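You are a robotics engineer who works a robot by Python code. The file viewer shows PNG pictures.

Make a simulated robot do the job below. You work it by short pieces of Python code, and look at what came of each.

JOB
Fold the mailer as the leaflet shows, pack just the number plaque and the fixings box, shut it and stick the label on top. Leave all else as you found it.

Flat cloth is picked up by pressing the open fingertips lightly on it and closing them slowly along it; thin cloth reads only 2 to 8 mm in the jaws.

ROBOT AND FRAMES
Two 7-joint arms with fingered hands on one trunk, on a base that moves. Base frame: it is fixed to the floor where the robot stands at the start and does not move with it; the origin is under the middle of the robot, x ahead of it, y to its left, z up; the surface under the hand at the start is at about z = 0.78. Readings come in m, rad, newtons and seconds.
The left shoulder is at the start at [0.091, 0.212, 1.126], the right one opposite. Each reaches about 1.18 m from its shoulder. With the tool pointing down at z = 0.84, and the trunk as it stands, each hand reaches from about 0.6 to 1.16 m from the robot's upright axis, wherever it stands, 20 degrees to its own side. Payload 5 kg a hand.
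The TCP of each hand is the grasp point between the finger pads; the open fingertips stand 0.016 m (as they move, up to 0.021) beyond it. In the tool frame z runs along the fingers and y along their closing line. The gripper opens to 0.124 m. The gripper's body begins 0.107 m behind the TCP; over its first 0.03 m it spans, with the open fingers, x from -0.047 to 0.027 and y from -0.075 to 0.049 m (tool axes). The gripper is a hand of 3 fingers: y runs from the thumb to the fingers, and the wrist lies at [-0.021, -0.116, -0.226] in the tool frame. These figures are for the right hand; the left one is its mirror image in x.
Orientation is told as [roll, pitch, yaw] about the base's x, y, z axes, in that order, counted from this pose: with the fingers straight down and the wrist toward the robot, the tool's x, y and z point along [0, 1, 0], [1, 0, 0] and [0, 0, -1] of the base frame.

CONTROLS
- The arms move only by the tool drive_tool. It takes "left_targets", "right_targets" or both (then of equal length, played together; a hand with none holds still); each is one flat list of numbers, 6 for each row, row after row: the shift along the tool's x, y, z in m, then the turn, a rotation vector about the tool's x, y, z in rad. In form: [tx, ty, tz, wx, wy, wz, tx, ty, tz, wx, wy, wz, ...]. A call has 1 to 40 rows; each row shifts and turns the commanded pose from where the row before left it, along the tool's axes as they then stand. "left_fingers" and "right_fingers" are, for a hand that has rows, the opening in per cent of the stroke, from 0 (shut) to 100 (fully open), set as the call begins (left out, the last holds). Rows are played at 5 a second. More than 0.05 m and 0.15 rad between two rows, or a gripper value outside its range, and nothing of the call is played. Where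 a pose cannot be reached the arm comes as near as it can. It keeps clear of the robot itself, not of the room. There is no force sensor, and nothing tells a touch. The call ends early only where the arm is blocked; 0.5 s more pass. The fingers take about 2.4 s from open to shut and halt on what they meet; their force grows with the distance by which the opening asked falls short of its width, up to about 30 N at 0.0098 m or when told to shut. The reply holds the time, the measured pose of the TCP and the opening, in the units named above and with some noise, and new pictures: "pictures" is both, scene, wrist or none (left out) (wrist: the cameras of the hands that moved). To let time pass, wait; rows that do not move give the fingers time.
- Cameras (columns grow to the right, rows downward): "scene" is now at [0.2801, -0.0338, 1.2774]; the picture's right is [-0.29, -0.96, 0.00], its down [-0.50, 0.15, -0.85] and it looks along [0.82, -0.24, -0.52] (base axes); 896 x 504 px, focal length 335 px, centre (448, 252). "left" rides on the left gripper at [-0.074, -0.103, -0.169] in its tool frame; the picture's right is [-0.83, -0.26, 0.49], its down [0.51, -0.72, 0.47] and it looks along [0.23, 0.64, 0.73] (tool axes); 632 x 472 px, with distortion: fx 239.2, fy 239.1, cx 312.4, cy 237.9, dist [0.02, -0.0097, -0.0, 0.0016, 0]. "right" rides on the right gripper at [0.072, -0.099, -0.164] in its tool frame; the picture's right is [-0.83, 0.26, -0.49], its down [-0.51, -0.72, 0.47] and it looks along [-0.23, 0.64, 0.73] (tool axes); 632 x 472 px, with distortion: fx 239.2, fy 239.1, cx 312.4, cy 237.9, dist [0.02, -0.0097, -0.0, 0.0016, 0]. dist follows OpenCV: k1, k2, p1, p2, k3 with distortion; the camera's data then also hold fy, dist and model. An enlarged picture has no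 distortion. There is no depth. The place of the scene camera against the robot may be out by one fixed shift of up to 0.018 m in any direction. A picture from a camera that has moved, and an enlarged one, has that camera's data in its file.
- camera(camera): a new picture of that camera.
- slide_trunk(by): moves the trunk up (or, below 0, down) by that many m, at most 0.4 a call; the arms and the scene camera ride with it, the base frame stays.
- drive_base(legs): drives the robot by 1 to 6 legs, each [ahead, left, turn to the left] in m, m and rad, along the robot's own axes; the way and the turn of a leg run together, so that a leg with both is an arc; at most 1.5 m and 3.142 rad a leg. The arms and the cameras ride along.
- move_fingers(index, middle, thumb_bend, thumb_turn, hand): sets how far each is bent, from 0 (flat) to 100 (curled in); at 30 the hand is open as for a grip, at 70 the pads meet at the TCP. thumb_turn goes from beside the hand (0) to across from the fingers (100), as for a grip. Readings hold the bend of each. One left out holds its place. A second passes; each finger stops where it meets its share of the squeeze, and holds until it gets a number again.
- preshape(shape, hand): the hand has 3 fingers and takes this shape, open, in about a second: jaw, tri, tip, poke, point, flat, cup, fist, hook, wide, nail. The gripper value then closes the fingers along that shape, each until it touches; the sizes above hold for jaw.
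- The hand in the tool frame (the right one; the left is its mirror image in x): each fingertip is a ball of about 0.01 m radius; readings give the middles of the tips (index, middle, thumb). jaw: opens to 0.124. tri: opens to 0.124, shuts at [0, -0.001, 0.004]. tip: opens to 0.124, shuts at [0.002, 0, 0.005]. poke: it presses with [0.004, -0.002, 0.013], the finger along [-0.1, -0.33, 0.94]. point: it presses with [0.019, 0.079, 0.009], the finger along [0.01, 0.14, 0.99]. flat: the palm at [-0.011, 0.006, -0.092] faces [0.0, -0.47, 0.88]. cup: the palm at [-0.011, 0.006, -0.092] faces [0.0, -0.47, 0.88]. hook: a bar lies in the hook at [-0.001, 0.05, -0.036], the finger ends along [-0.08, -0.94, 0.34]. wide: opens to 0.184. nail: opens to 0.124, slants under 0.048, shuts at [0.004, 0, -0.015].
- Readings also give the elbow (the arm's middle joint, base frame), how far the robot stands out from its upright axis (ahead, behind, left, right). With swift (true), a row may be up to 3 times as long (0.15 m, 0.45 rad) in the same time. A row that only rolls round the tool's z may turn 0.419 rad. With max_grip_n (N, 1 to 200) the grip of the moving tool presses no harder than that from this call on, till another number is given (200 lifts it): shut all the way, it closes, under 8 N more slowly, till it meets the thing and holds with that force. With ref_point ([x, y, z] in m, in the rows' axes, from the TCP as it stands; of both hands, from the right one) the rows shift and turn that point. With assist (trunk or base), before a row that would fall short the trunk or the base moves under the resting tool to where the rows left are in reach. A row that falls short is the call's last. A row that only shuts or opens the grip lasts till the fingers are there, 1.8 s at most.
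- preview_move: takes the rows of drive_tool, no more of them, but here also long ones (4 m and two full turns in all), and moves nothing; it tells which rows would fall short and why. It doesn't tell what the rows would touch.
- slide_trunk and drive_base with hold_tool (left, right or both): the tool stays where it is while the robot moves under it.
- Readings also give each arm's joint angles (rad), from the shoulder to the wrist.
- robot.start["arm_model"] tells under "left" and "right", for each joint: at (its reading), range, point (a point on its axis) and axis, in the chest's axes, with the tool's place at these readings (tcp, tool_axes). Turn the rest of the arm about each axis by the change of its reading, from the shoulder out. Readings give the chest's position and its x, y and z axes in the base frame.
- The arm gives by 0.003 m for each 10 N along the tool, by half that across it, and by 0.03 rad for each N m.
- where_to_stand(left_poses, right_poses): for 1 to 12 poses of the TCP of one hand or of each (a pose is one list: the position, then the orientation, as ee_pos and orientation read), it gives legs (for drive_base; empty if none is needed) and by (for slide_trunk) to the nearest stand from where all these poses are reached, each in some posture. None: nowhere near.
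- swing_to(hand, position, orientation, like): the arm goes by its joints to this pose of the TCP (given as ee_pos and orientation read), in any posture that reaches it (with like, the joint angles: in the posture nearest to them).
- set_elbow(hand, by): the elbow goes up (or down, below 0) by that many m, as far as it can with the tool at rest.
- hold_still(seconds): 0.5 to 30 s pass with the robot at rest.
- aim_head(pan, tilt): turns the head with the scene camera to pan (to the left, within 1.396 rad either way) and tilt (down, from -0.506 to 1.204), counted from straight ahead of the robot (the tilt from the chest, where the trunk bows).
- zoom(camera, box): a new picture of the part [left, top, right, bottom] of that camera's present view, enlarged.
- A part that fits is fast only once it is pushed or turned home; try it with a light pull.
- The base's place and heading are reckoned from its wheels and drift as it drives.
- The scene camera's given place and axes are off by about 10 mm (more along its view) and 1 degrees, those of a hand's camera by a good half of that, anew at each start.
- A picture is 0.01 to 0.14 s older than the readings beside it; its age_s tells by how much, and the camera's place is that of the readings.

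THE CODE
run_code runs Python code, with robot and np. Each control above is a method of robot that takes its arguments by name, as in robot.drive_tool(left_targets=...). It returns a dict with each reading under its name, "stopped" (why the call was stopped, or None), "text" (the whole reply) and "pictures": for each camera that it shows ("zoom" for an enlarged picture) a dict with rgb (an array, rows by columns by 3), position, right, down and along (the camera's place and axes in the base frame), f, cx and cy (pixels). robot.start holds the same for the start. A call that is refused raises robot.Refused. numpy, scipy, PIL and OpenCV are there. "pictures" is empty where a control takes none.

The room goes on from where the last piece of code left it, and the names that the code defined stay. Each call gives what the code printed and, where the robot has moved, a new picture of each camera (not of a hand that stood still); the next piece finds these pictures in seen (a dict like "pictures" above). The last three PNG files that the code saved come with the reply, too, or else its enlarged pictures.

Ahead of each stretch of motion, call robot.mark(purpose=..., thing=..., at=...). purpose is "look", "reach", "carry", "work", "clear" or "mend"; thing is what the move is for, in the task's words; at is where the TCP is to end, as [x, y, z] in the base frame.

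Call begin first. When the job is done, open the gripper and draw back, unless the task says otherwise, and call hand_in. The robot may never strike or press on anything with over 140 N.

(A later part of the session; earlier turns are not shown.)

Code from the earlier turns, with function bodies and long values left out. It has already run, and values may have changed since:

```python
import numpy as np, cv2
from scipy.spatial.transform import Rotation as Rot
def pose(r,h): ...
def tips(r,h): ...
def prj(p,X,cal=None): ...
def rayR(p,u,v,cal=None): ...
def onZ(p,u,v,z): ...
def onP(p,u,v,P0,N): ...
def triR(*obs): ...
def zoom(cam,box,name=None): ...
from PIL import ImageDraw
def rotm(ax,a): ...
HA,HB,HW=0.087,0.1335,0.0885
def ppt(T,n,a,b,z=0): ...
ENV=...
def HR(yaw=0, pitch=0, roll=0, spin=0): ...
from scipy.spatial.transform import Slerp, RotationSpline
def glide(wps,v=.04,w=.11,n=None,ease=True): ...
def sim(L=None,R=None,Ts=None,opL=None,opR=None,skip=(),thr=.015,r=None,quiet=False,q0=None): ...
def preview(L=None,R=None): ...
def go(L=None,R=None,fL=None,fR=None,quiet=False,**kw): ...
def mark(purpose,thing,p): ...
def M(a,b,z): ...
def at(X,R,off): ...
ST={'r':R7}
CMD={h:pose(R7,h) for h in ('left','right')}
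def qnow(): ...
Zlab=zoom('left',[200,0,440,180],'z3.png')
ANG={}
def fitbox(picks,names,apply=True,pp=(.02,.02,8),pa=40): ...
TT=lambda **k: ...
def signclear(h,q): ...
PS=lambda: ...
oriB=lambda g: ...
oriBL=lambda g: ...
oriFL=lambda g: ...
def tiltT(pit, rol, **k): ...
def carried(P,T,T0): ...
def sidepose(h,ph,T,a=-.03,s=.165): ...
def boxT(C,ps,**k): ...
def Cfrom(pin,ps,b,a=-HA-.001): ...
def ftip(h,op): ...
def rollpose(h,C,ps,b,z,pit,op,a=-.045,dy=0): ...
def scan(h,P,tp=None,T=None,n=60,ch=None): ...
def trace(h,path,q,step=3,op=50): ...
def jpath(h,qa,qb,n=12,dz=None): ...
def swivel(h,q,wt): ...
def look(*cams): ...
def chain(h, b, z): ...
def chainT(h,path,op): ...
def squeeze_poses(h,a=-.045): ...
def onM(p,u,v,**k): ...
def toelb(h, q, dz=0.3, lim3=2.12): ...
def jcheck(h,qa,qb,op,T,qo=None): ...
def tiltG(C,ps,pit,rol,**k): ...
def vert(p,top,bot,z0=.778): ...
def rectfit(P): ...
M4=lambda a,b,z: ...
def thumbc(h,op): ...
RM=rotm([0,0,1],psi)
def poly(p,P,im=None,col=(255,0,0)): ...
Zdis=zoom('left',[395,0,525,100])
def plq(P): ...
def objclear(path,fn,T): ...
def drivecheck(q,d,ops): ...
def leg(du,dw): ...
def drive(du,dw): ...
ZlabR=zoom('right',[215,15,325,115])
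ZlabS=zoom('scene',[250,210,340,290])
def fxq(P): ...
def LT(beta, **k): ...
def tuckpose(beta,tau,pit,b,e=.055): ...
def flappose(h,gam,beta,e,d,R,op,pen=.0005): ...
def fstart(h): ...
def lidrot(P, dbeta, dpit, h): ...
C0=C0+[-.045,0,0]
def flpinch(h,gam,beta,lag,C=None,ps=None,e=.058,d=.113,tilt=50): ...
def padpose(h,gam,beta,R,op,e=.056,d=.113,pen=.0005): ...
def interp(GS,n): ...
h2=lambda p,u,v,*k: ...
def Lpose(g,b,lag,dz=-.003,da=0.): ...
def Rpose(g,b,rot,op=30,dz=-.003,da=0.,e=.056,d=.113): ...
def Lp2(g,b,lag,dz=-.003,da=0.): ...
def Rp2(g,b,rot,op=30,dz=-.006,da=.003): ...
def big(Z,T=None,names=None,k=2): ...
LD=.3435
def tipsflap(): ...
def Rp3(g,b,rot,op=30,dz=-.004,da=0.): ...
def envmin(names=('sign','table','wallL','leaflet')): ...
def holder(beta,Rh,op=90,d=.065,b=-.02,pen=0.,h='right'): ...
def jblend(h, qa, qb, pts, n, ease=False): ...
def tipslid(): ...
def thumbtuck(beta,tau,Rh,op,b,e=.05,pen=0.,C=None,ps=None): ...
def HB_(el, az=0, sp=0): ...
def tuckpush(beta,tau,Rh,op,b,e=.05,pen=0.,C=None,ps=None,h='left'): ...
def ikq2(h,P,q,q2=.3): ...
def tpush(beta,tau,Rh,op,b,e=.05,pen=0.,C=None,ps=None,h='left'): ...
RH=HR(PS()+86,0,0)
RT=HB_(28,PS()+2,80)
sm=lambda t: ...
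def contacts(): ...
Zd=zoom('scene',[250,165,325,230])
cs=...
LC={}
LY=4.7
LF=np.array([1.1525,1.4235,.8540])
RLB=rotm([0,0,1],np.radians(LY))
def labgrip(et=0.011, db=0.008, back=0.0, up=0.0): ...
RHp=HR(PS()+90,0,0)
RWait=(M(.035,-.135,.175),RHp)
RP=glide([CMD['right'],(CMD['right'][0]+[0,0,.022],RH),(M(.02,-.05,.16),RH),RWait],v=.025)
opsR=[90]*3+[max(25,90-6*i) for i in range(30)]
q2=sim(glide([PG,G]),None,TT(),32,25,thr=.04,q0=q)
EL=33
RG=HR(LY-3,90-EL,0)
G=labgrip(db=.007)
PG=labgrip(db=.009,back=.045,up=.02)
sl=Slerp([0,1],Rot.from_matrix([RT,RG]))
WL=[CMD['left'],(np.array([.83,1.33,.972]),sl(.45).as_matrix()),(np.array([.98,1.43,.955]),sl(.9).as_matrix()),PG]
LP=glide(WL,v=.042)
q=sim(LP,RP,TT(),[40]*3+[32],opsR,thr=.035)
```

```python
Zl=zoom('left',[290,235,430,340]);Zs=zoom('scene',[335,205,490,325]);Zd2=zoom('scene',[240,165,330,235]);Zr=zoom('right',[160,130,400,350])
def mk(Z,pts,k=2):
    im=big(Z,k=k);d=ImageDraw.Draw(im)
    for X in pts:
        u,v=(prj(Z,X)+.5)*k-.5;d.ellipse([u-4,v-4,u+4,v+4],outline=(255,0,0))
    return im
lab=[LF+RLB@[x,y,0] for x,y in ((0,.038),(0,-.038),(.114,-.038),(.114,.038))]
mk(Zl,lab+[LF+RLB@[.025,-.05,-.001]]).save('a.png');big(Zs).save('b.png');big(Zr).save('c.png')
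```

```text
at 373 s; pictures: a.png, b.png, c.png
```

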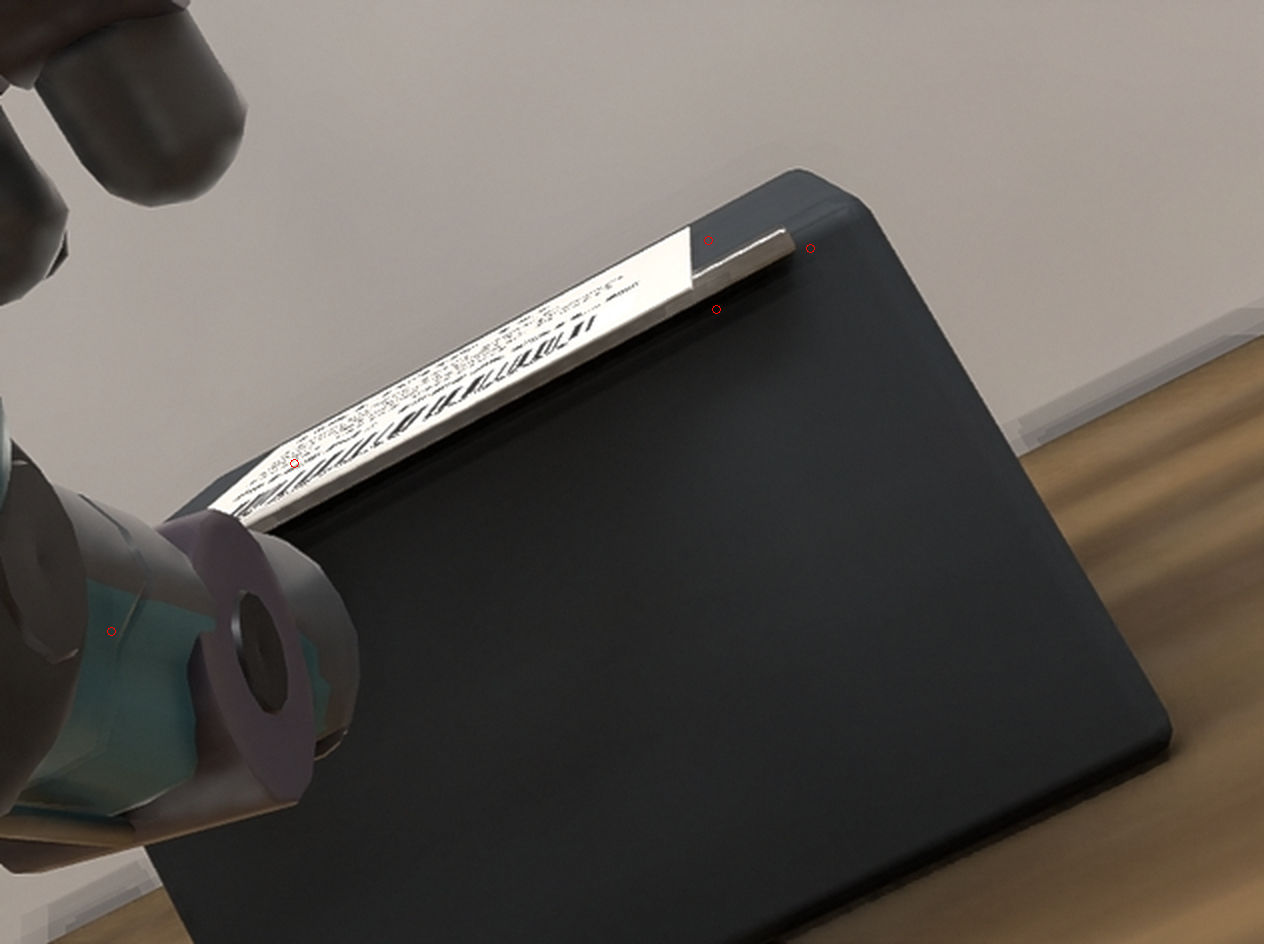

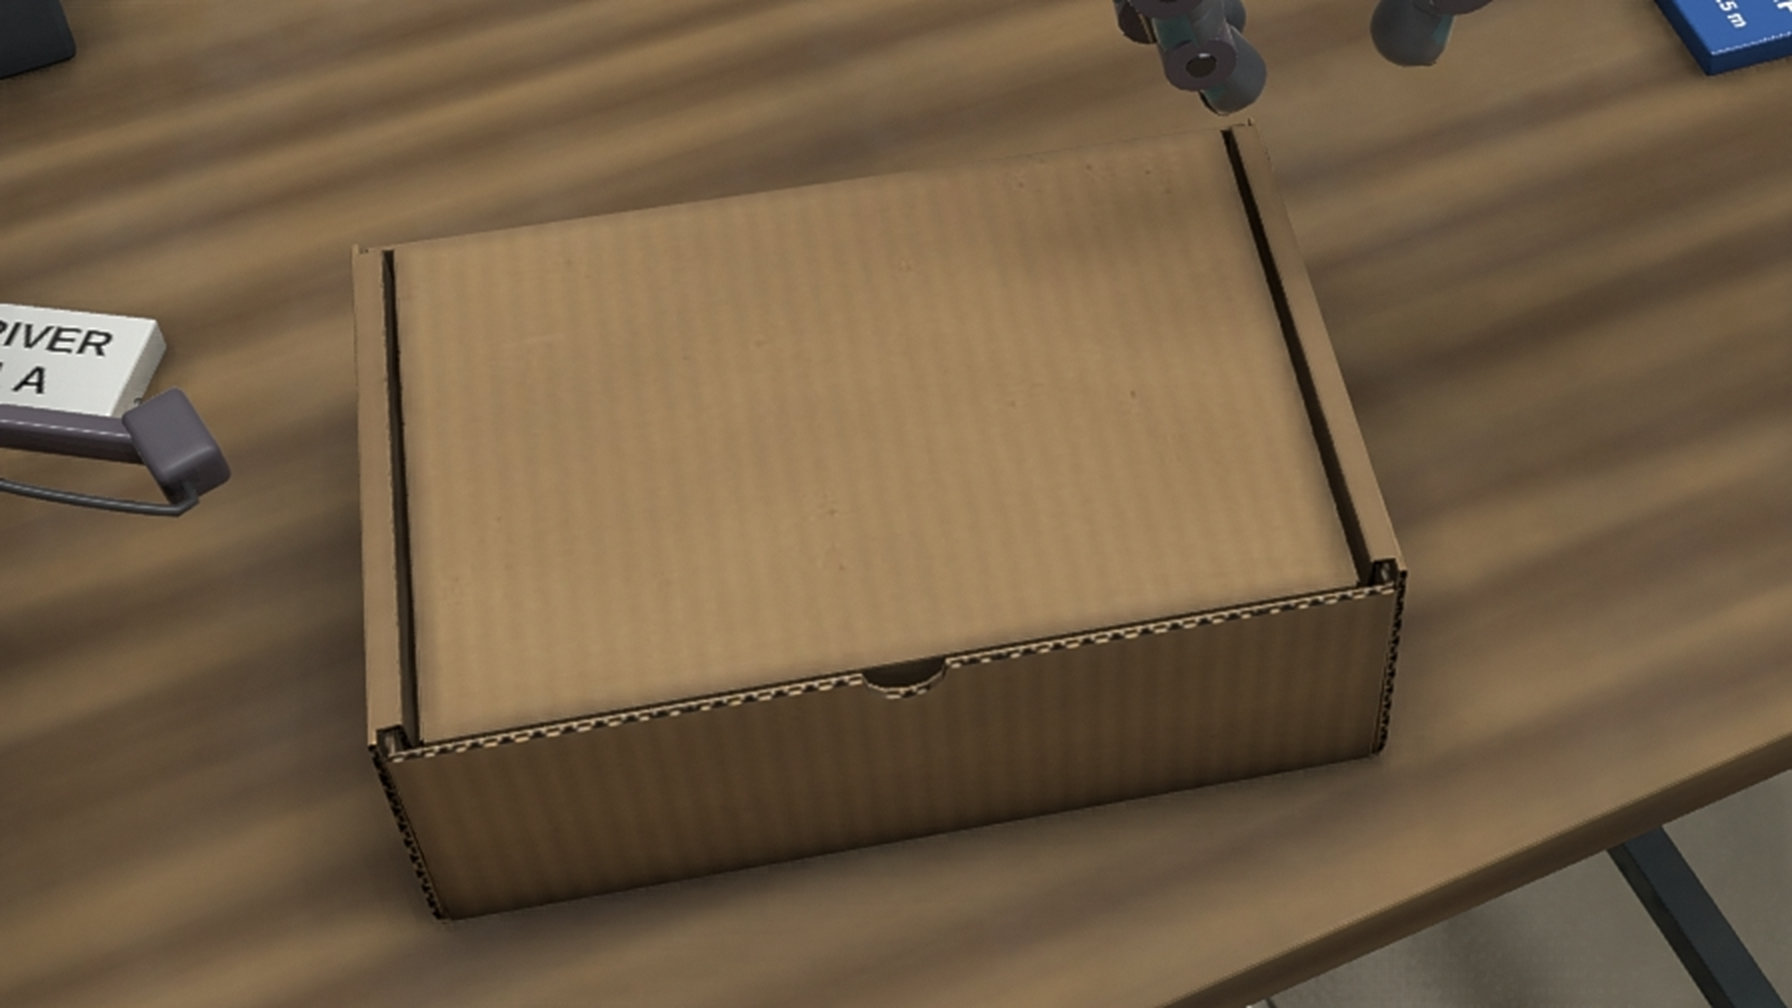

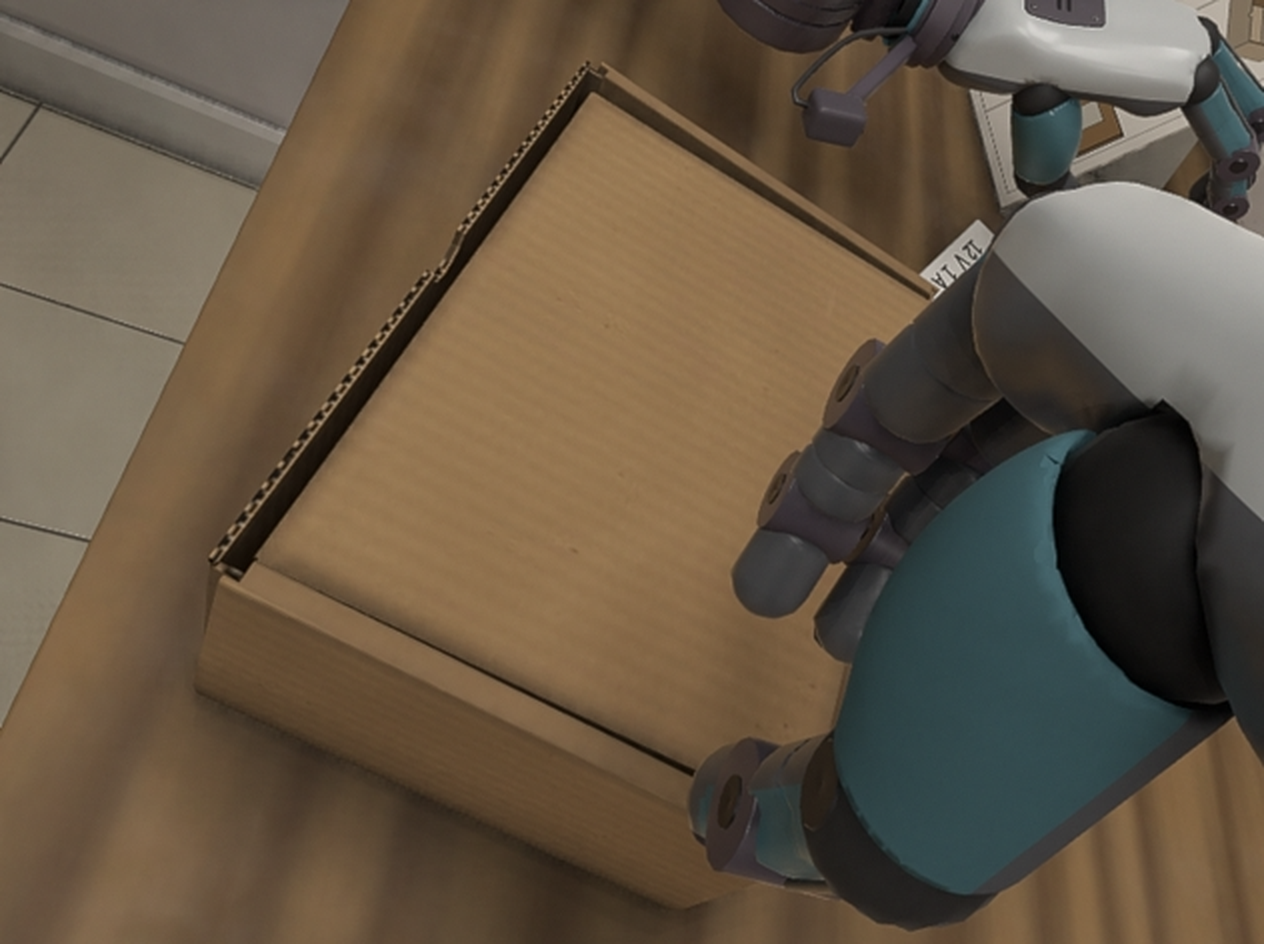

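```python
for nme,o in (('FR',[(Zl,691/2,287/2),(Zd,560,283)]),('BR',[(Zl,690/2,227/2),(Zd,501,103)]),('barR',[(Zl,786/2,233/2),(Zd,582,231)]),('botFR',[(Zl,1168/2,750/2),(Zd,660,360)])):
    X,e=triR(*o);print(nme,np.round(X,4),e,np.round(RLB.T@(X-LF),4))
print('FR on plane u',np.round(RLB.T@(onP(Zl,691/2,287/2,LF,RLB[:,0])-LF),4),'edge mid',np.round(RLB.T@(onP(Zl,400/2,441/2,LF,RLB[:,0])-LF),4))
print('scene FR at z',[np.round(RLB.T@(onZ(Zd,560,283,z)-LF),4) for z in (.854,.857)])
print('R/S FR',np.round(RLB.T@(triR((ZlabR,208,192),(ZlabS,569,315))[0]-LF),4), 'bar',np.round(RLB.T@(triR((ZlabR,268,233),(ZlabS,588,260))[0]-LF),4))
big(Zd2).save('a.png');print(np.round(tips(ST['r'],'left'),4))
```

```text
FR [1.1516 1.3863 0.8576] [0.0001, 0.0001] [-0.0039 -0.037   0.0036]
BR [1.2647 1.3958 0.8574] [0.0001, 0.0001] [ 0.1096 -0.0368  0.0034]
barR [1.18   1.3767 0.8559] [0.0004, 0.0004] [ 0.0236 -0.0489  0.0019]
botFR [1.1878 1.3692 0.7843] [0.0009, 0.0009] [ 0.0307 -0.057  -0.0697]
FR on plane u [-0.     -0.0369  0.0033] edge mid [ 0.     -0.0013  0.0034]
scene FR at z [array([ 0.0008, -0.0367,  0.    ]), array([-0.0032, -0.0369,  0.003 ])]
R/S FR [-0.0003 -0.0394 -0.001 ] bar [ 0.0236 -0.0519 -0.0014]
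[[1.1391 1.4242 0.8997]
 [1.1381 1.4474 0.8987]
 [1.1044 1.431  0.8505]]
at 373 s; pictures: a.png
```

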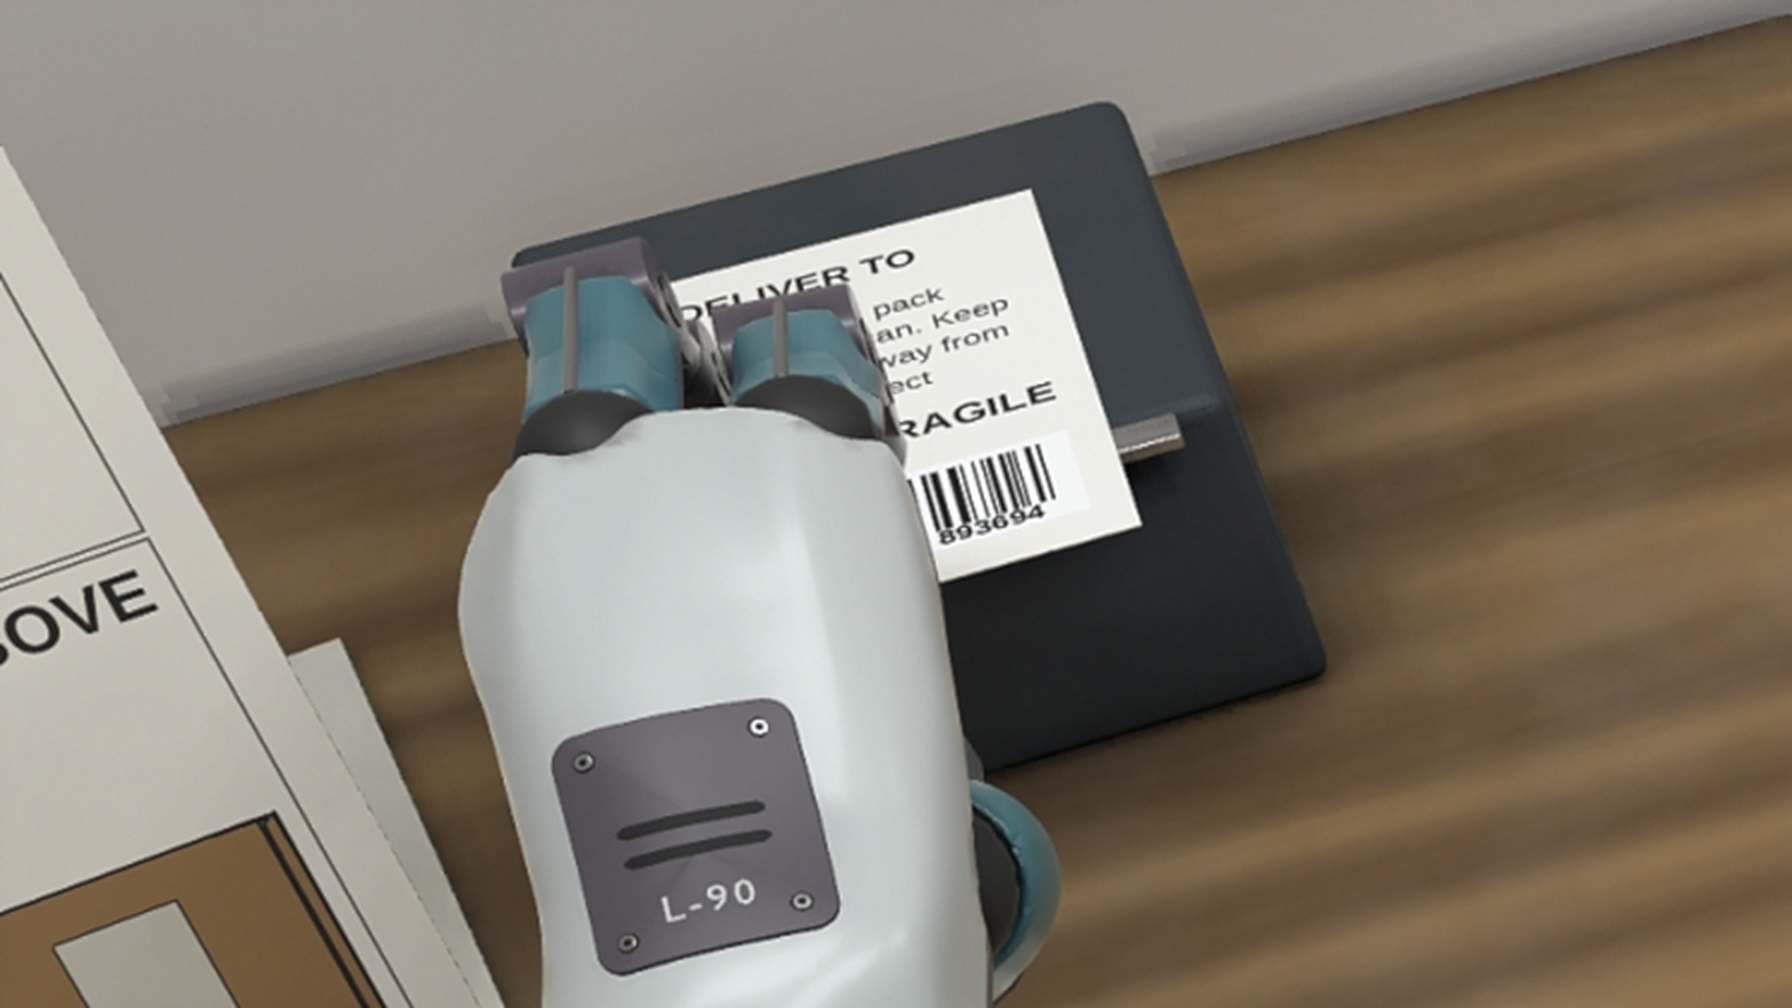

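```python
LF0=LF.copy();LF=LF0+RLB@[-.0015,.001,.0033]
ENV['disp']=(list(LF+RLB@[.088,0,-.039]),[.056,.058,.038],LY);ENV['bar']=(list(LF+RLB@[.029,0,-.003]),[.004,.05,.002],LY)
G=labgrip(et=.013,db=.002,up=.004);print(G[0])
LP=glide([CMD['left'],(G[0]+RLB@[-.022,.002,.004],RG),G],n=5)
q=sim(LP,None,TT(),32,None,thr=.03);safe();preview(LP,None)
mark('reach','label',G[0])
r=go(LP,None)
r=go([G]*7,None,0,None,max_grip_n=12)
Zl=zoom('left',[250,210,430,345]);Zd2=zoom('scene',[240,155,330,225]);big(Zl).save('a.png');big(Zd2).save('b.png')
```

```text
[1.1647 1.4275 0.8643]
left rows 5 ik err 0.0001 limit margin 0.80 max step 0.06 q [ 0.84  0.39 -0.68  1.19 -1.22 -0.61  1.85] elbow [0.53 1.65 0.96]
L/tip/bar 18@4; L/tip/disp 19@4; L/thumb/bar 25@4; L/cam/outL 25@1; L/cam/strL 26@1; L/fing/bar 26@4; L/fing/disp 26@4; L/cam/ebL 29@1
preview: every row is in reach
left pos [1.1646 1.4297 0.8648] err mm [-0.1  2.2  0.5] rot [ 0.  -0.2  0.1] w 0.0409 bend [58.0, 57.0, 56.0, 100.0] elbow [0.53 1.66 0.96] q [ 0.83  0.4  -0.68  1.2  -1.21 -0.61  1.85]
   tips tool [[-8.2, 29.9, 4.5], [15.0, 28.8, 4.7], [-0.5, -30.2, 2.4]]
right pos [0.8709 1.0368 0.9575] err mm [ 0.2 -1.4  2.7] rot [0.2 0.2 0.3] w 0.0308 bend [61.0, 60.0, 60.0, 100.0] elbow [0.47 0.74 1.24] q [ 1.6   0.83 -1.49  1.48 -1.18  1.08  2.07]
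   tips tool [[8.2, 24.4, 4.7], [-16.0, 24.2, 4.4], [0.6, -25.2, 4.0]]
left pos [1.1643 1.4298 0.8653] err mm [-0.4  2.3  1. ] rot [-0.2 -0.   0.2] w 0.0016 bend [71.0, 71.0, 66.0, 100.0] elbow [0.53 1.66 0.96] q [ 0.83  0.4  -0.68  1.2  -1.22 -0.61  1.86]
   tips tool [[-8.7, 4.8, 4.8], [15.4, 5.7, 4.7], [0.0, -16.0, 3.4]]
right pos [0.8706 1.0368 0.9575] err mm [-0.1 -1.4  2.7] rot [0.2 0.2 0.3] w 0.0308 bend [61.0, 60.0, 60.0, 100.0] elbow [0.47 0.74 1.24] q [ 1.6   0.83 -1.49  1.48 -1.18  1.08  2.07]
   tips tool [[8.2, 24.4, 4.7], [-16.0, 24.2, 4.4], [0.6, -25.2, 4.0]]
at 378 s; pictures: scene, left, a.png, b.png
```

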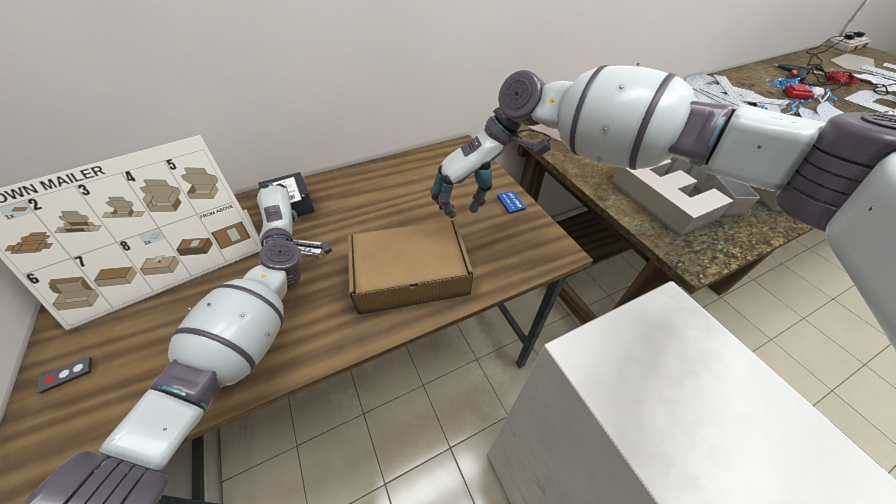

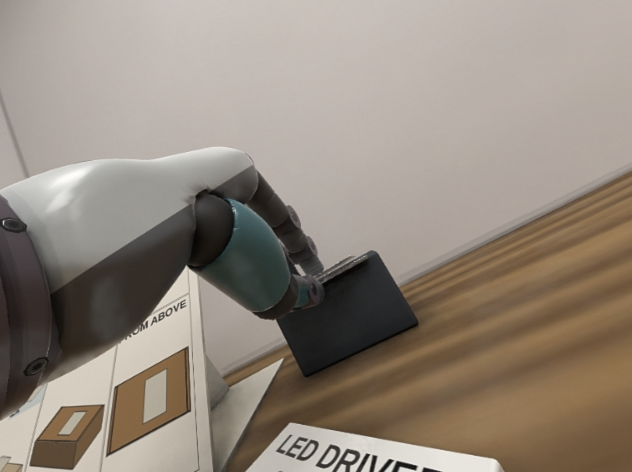

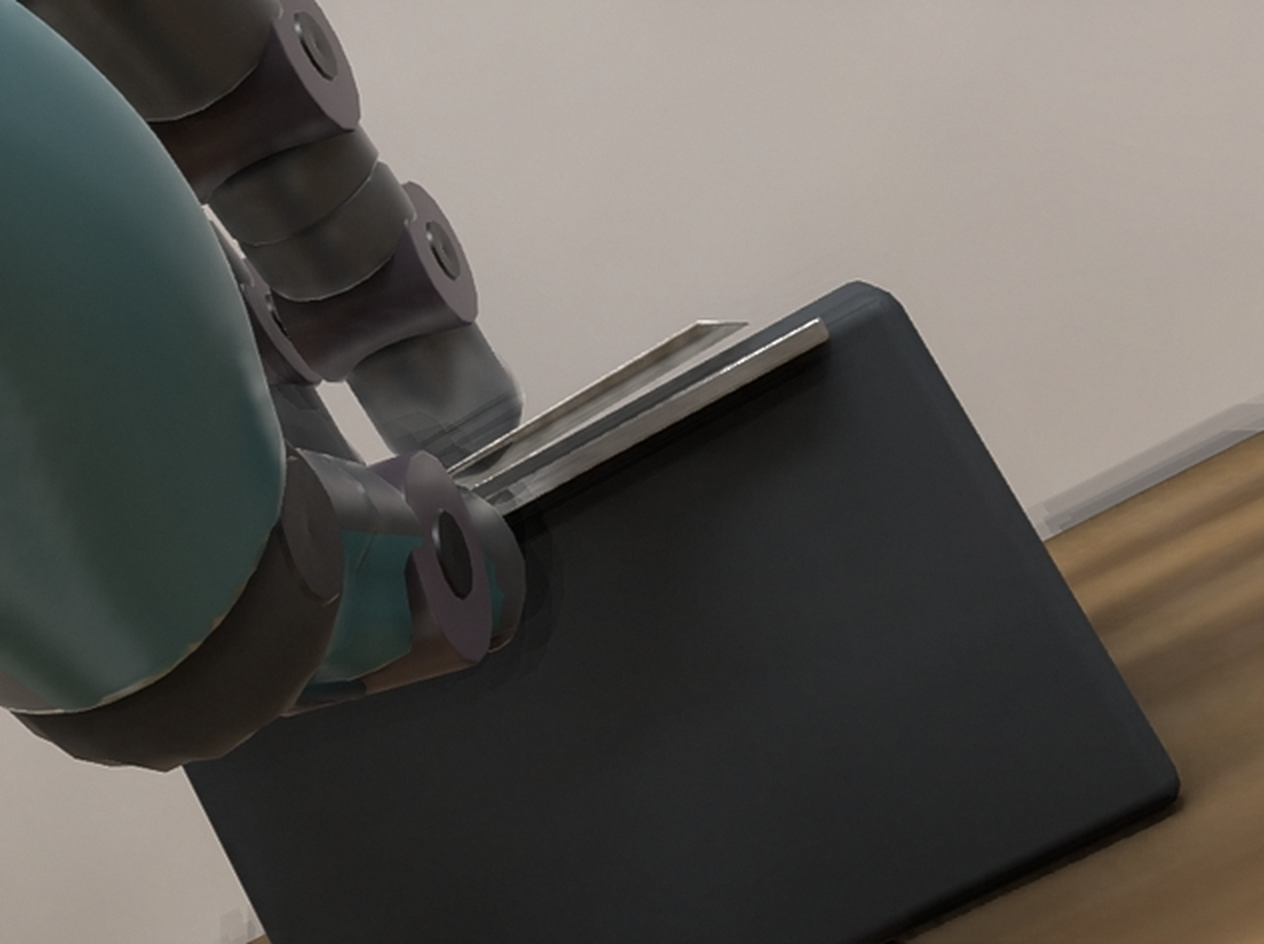

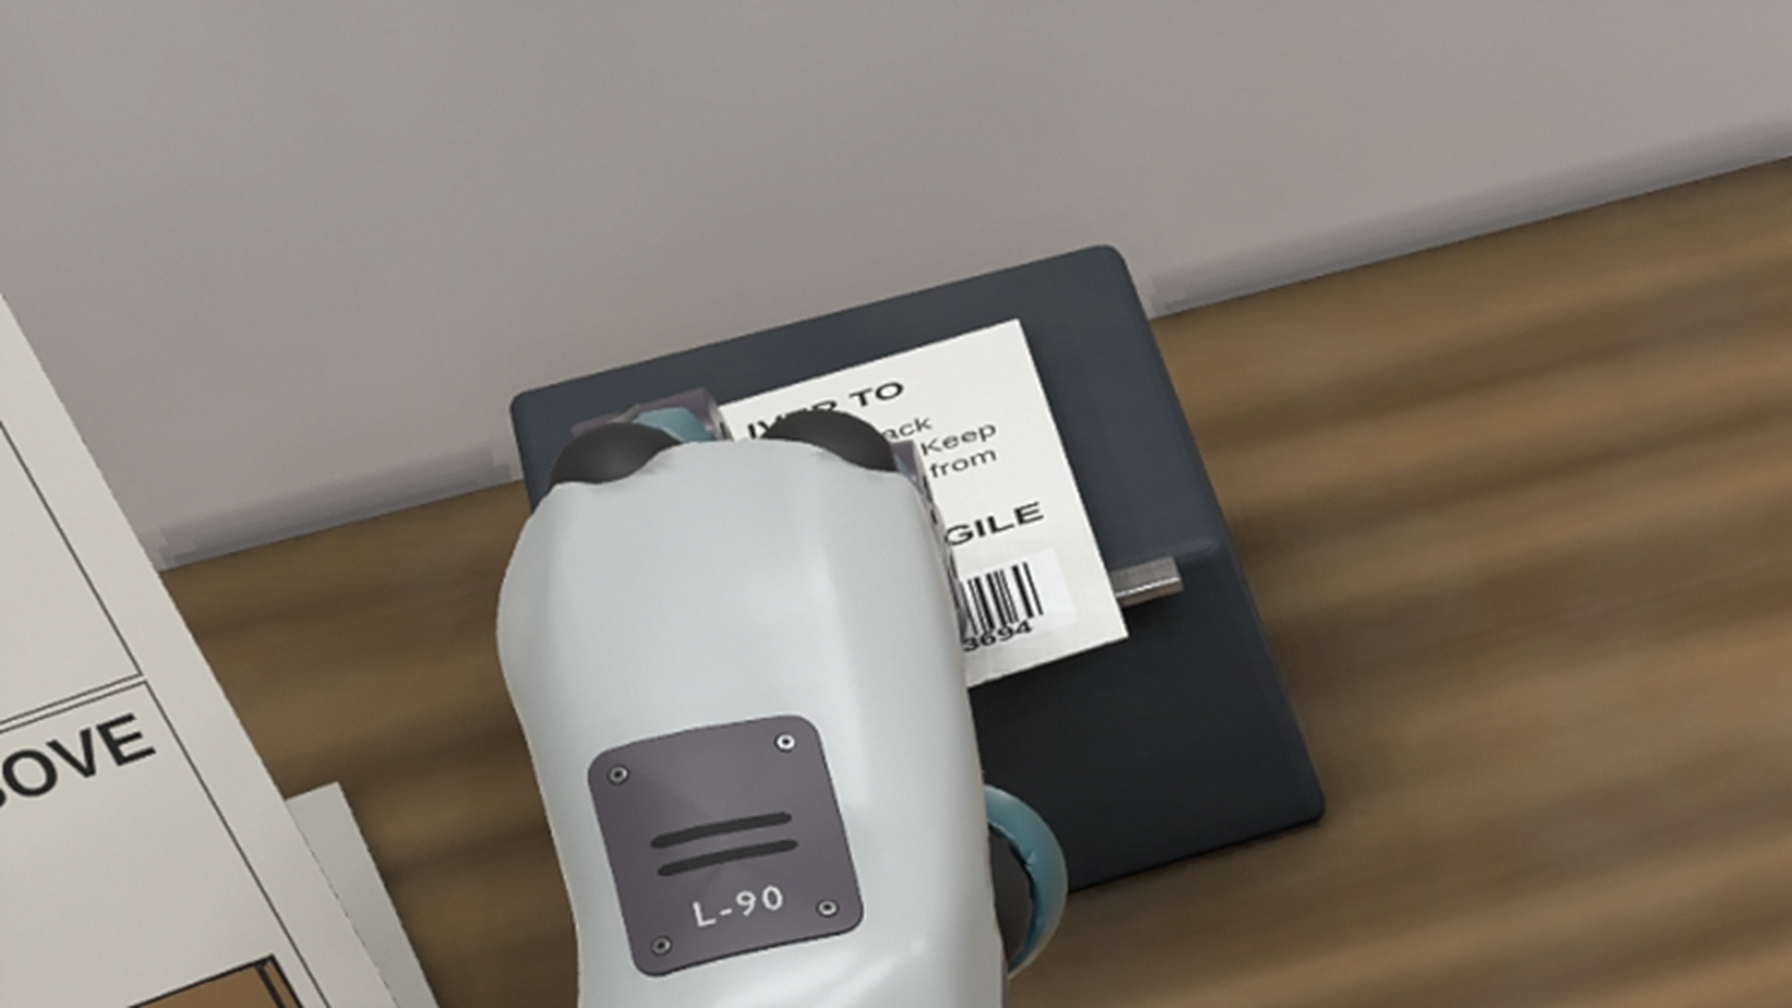

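```python
U1=(G[0]+RLB@[-.003,0,.014],RG);U2=(G[0]+RLB@[-.018,0,.05],RG);U3=(G[0]+RLB@[-.07,-.012,.10],RG)
LP=glide([G,U1,U2,U3],v=.022)
q=sim(LP,None,TT(),0,None,thr=.02);safe();preview(LP,None)
mark('carry','label',U3[0])
r=go(LP,None)
Zl=zoom('left',[250,200,450,350]);Zd2=zoom('scene',[230,130,340,230]);big(Zl).save('a.png');big(Zd2).save('b.png')
```

```text
left rows 8 ik err 0.0001 limit margin 0.80 max step 0.08 q [ 0.76  0.49 -0.65  1.6  -0.88 -0.77  1.46] elbow [0.5  1.7  0.96]
L/tip/bar 3@0; L/tip/disp 8@0; L/thumb/bar 15@0; L/fing/bar 16@0; L/fing/disp 19@0
preview: every row is in reach
left pos [1.0978 1.4109 0.9661] err mm [2.  1.1 1.8] rot [ 0.2 -0.2  0.1] w 0.0002 bend [71.0, 72.0, 67.0, 100.0] elbow [0.5  1.71 0.97] q [ 0.77  0.5  -0.66  1.6  -0.87 -0.77  1.47]
   tips tool [[-9.4, 4.2, 3.5], [15.5, 0.7, 4.7], [0.4, -13.3, 2.4]]
right pos [0.871  1.0367 0.9574] err mm [ 0.2 -1.5  2.6] rot [0.2 0.2 0.3] w 0.0308 bend [61.0, 60.0, 60.0, 100.0] elbow [0.47 0.74 1.25] q [ 1.6   0.83 -1.49  1.48 -1.18  1.08  2.07]
   tips tool [[8.2, 24.4, 4.7], [-16.0, 24.2, 4.4], [0.6, -25.2, 4.0]]
at 380 s; pictures: scene, left, a.png, b.png
```

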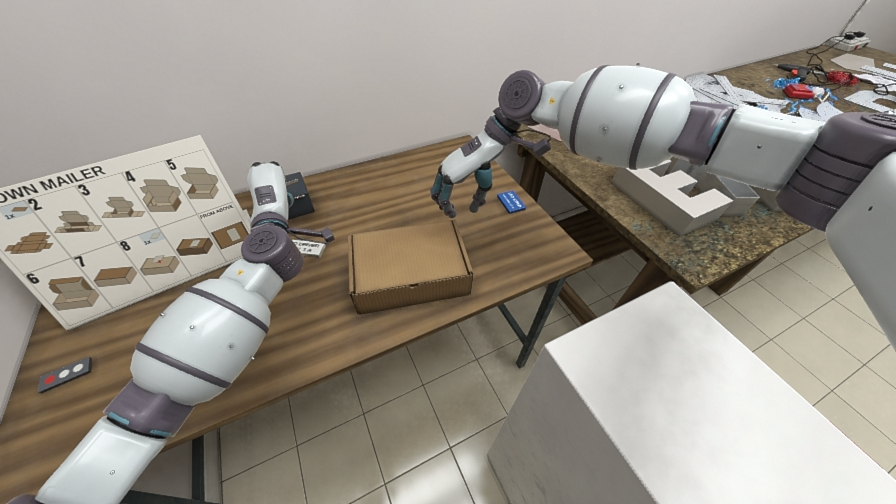

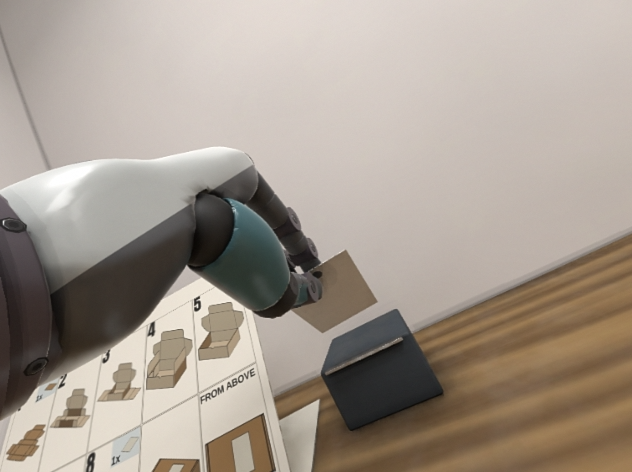

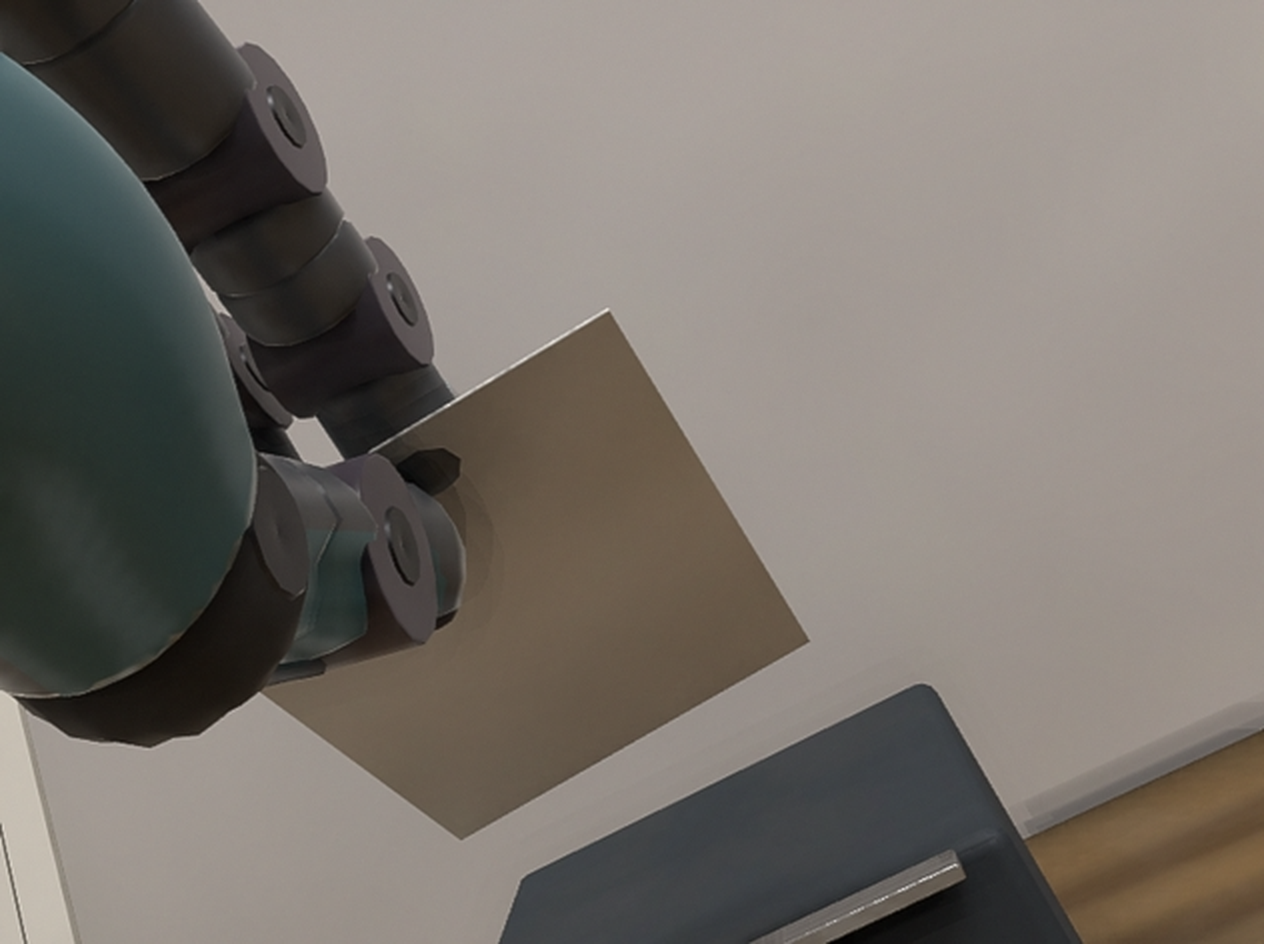

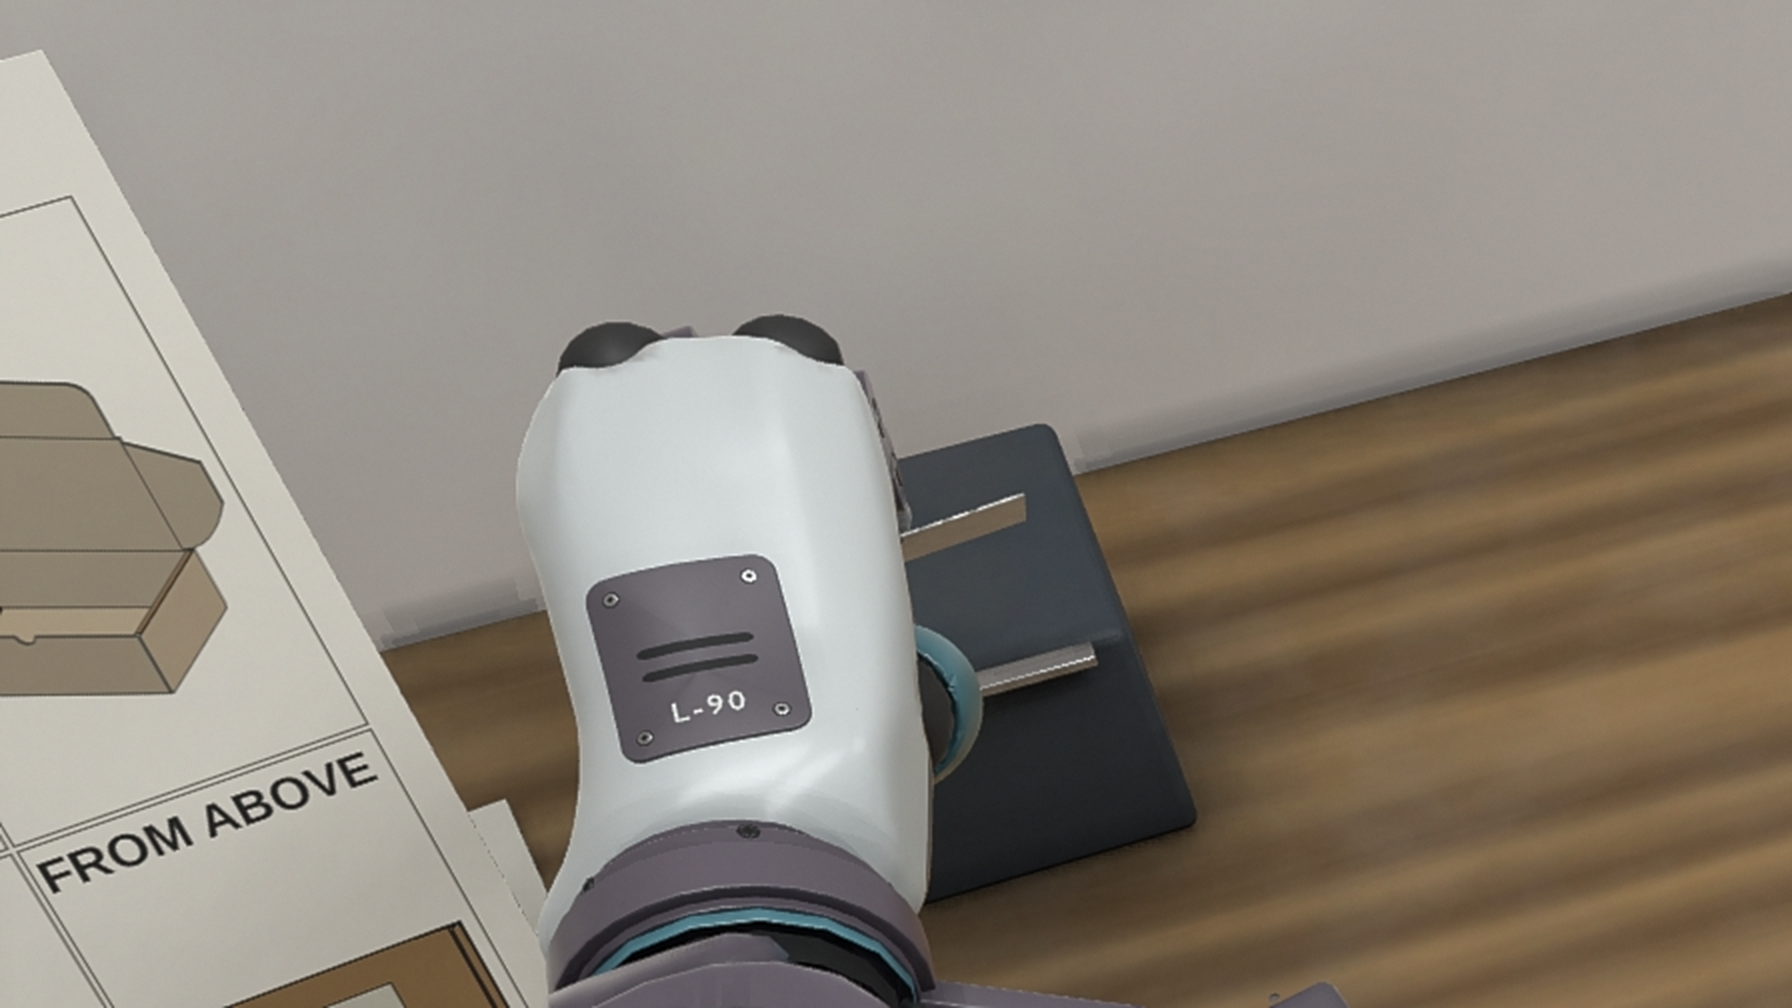

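```python
from scipy.optimize import least_squares
LW,LL=.076,.114
def labfit(pts,lines,x0):
    # label frame: origin middle of the held edge, x along its length, y to the left, z up (printed side)
    def res(x):
        R=Rot.from_rotvec(x[3:]).as_matrix();r=[]
        for p,u,v,a,b in pts:
            o,d=rayR(p,u/2,v/2);e=x[:3]+R@[a,b,0]-o;r+=list((e-d*(e@d))*1000*(.4 if p['cam']=='scene' else 1))
        for p,u,v,A,B in lines:
            o,d=rayR(p,u/2,v/2);A=x[:3]+R@[*A,0];B=x[:3]+R@[*B,0];n=np.cross(B-A,d);r.append((A-o)@n/np.linalg.norm(n)*1000)
        return np.array(r)
    s=least_squares(res,x0);print('res',np.round(s.fun,1));return s.x[:3],Rot.from_rotvec(s.x[3:]).as_matrix()
w2=LW/2
pL,RL=pose(ST['r'],'left')
Lp,LR_=labfit([(Zl,609,311,0,-w2),(Zl,809,641,LL,-w2),(Zl,463,838,LL,w2),(Zd2,1024,495,0,-w2),(Zd2,1026,519,LL,-w2)],[(Zl,372,452,(0,-w2),(0,w2)),(Zl,262,692,(0,w2),(LL,w2))],np.r_[pL,0,.7,0])
print(Lp,np.round(Rot.from_matrix(LR_).as_euler('ZYX',degrees=True),1))
LT_p=RL.T@(Lp-pL);LT_R=RL.T@LR_;print('in tool',np.round(LT_p,4),'\n',np.round(LT_R,3))
print('tips in label frame',np.round((tips(ST['r'],'left')+RL[:,2]*.003-Lp)@LR_,4))
```

```text
res [-0.   0.  -0.1  0.  -0.5 -0.3 -0.1  0.4  0.2  0.3 -0.2  0.4  0.3 -0.2  0.4  0.  -0.3]
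[1.0906 1.4057 0.9666] [ 7.7 37.  -2. ]
in tool [-0.005  -0.0036 -0.0064] 
 [[ 0.087  0.991  0.1  ]
 [-0.07  -0.094  0.993]
 [ 0.994 -0.093  0.061]]
tips in label frame [[ 0.0119 -0.0063  0.0081]
 [ 0.0155  0.0186  0.0072]
 [ 0.0129  0.0052 -0.0083]]
at 380 s; pictures: none, as the robot has not moved
```

```python
picks=[h2(Zs,387,759,'front',-HA-HW,.1305),h2(Zs,1398,589,'front',-HA-HW,-.1305),h2(Zs,445,919,'front',-HA,.1305),h2(Zs,1379,753,'front',-HA,-.1305),h2(Zs,393,251,'lid',HA+HW,.1233),h2(Zs,1222,131,'lid',HA+HW,-.1233),
 h2(Zs,421,742,'lid',LD,.1233),h2(Zs,1358,584,'lid',LD,-.1233),h2(Zr,212,558,'front',-HA-HW,-.1305),h2(Zr,590,64,'front',-HA-HW,.1305),h2(Zr,256,559,'lid',LD,-.1233),h2(Zr,591,92,'lid',LD,.1233)]
fitbox(picks,['lid']);print('beta',ANG['lid']+ANG['back']-90)
for a_,b_ in (((Zs,421/2,742/2),(Zr,591/2,92/2)),((Zs,1358/2,584/2),(Zr,256/2,559/2)),((Zs,387/2,759/2),(Zr,590/2,64/2)),((Zs,1398/2,589/2),(Zr,212/2,558/2))):
    X,e=triR(a_,b_);print(np.round((X-C0)@RM,4),e)
BL_=-.0205
def lidz(a): 
    T=TT();return ((onP_:=None) or (lambda p,n:(n@(p-M(a,0,0)))/n[2]))(ppt(T,'lid',HA+HW,0,-.0015),T['lid'][0][:,2])
print(lidz(.057),lidz(0),lidz(-.057))
def labpose(th,h=0.,da=0.,db=0.):
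    # the label's far edge h above its place, the held end raised by th
    Rl=RM@rotm([0,1,0],np.radians(th));far=M(LL/2+da,BL_+db,lidz(LL/2)+.0005+h);o=far-Rl@[LL,0,0]
    R=Rl@LT_R.T;return (o-R@LT_p,R)
labpts=lambda P:np.array([P[0]+P[1]@(LT_p+LT_R@[a,b,0]) for a in (0,LL/2,LL) for b in (-w2,0,w2)])
TH=25
for th in (20,25,30):
    P=labpose(th);q=sim(glide([CMD['left'],P]),None,None,0,25,quiet=True);print(th,np.round(P[0],3));sim([P],None,TT(),10,25,thr=.03,q0=q)
HV=labpose(TH,h=.02)
sl=Slerp([0,1],Rot.from_matrix([RG,HV[1]]))
LP=glide([CMD['left'],(np.array([.96,1.32,.985]),sl(.4).as_matrix()),(HV[0]+[.025,.04,.025],sl(.9).as_matrix()),HV],v=.04)
q=sim(LP,None,TT(),0,25,thr=.03);safe();envmin();objclear(LP,labpts,TT());preview(LP,None);print(len(LP))
```

```text
fit [-0.     -0.0002  0.1188 94.0414] res mm [0.1 0.6 4.9 5.  0.3 0.3 0.4 0.5 0.3 1.6 2.1 2.8]
C0 [0.859  1.1769 0.7798] psi -9.6 {'back': 88.5, 'lid': 94.0, 'front': 89.5, 'flL': 90, 'efR': 90, 'ebR': 90, 'flR': 90, 'efL': 90, 'ebL': 90, 'outL': 90, 'strL': 90, 'innL': 90, 'outR': 90, 'strR': 90, 'innR': 90, 'tuck': 90}
beta 92.5
[-0.0806  0.1226  0.0819] [0.0009, 0.0009]
[-0.0801 -0.1227  0.0824] [0.0003, 0.0003]
[-0.087   0.1306  0.087 ] [0.0004, 0.0004]
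[-0.0881 -0.1308  0.0889] [0.0002, 0.0002]
0.08856012644409185 0.08607145269830666 0.08358277895252145
20 [0.814 1.168 0.91 ]
left rows 1 ik err 0.0001 limit margin 0.74 max step 0.00 q [ 0.5   0.37 -0.99  1.78 -1.65 -0.89  1.79] elbow [0.39 1.66 0.89]
L/thumb/front 6@0; L/thumb/lid 13@0; L/thumb/tuck 14@0; L/tip/lid 18@0
25 [0.818 1.167 0.918]
left rows 1 ik err 0.0001 limit margin 0.67 max step 0.00 q [ 0.49  0.36 -0.96  1.84 -1.48 -0.85  1.65] elbow [0.39 1.66 0.89]
L/thumb/front 18@0; L/thumb/lid 25@0; L/tip/lid 26@0; L/thumb/tuck 26@0
30 [0.823 1.166 0.926]
left rows 1 ik err 0.0001 limit margin 0.62 max step 0.00 q [ 0.51  0.37 -0.94  1.89 -1.3  -0.84  1.5 ] elbow [0.39 1.66 0.89]

left rows 12 ik err 0.0001 limit margin 0.56 max step 0.08 q [ 0.5   0.37 -0.96  1.88 -1.43 -0.85  1.59] elbow [0.39 1.66 0.89]

('L', np.str_('cam'), 'sign') 110 @ 11; ('L', np.str_('fore'), 'table') 112 @ 0; ('L', np.str_('elbow'), 'wallL') 161 @ 3; ('L', np.str_('tip'), 'leaflet') 90 @ 0; 
lid 20@11
preview: every row is in reach
12
at 380 s; pictures: scene
```

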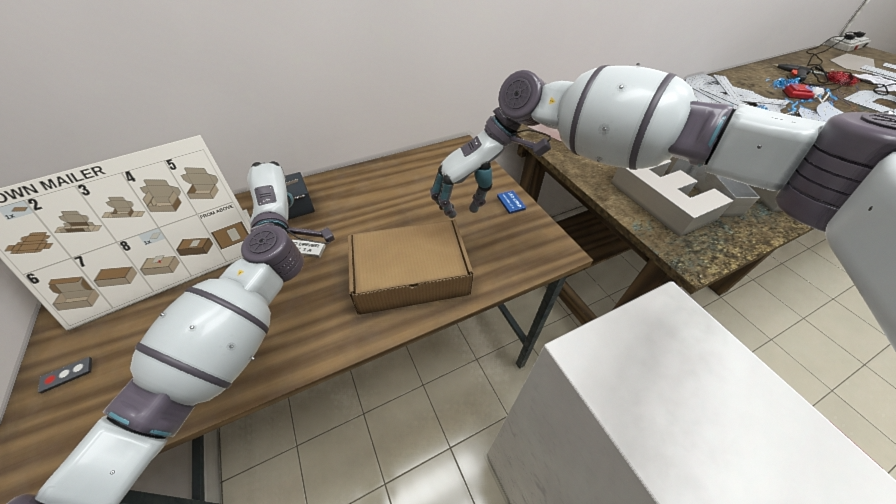

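```python
TH=23;HV=labpose(TH,h=.015)
sl=Slerp([0,1],Rot.from_matrix([RG,HV[1]]))
LP=glide([CMD['left'],(np.array([.96,1.315,.98]),sl(.4).as_matrix()),(HV[0]+[.025,.035,.025],sl(.9).as_matrix()),HV],v=.04)
q=sim(LP,None,TT(),0,25,thr=.03);safe();objclear(LP,labpts,TT());preview(LP,None)
mark('carry','label',HV[0])
r=go(LP,None)
Zs=zoom('scene',[335,195,490,315]);Zl=zoom('left',[220,210,480,405]);Zr=zoom('right',[160,130,400,350])
pts=labpts(pose(r,'left'))[[0,2,6,8]]
mk(Zs,pts).save('a.png');mk(Zl,pts).save('b.png');mk(Zr,pts).save('c.png')
```

```text
left rows 12 ik err 0.0002 limit margin 0.59 max step 0.09 q [ 0.5   0.37 -0.97  1.85 -1.52 -0.86  1.67] elbow [0.39 1.66 0.89]

lid 15@11
preview: every row is in reach
left pos [0.8153 1.1701 0.9311] err mm [-1.3  2.7  1.1] rot [-0.3 -0.2  0. ] w 0.0002 bend [71.0, 72.0, 67.0, 100.0] elbow [0.39 1.66 0.89] q [ 0.5   0.38 -0.97  1.85 -1.52 -0.86  1.67]
   tips tool [[-9.4, 4.2, 3.5], [15.5, 0.7, 4.7], [-0.3, -13.3, 3.6]]
right pos [0.8711 1.0369 0.9574] err mm [ 0.4 -1.3  2.6] rot [0.2 0.2 0.3] w 0.0308 bend [61.0, 60.0, 60.0, 100.0] elbow [0.47 0.74 1.24] q [ 1.6   0.83 -1.49  1.48 -1.18  1.08  2.07]
   tips tool [[8.2, 24.4, 4.7], [-16.0, 24.2, 4.4], [0.6, -25.2, 4.0]]
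at 383 s; pictures: scene, left, a.png, b.png, c.png
```

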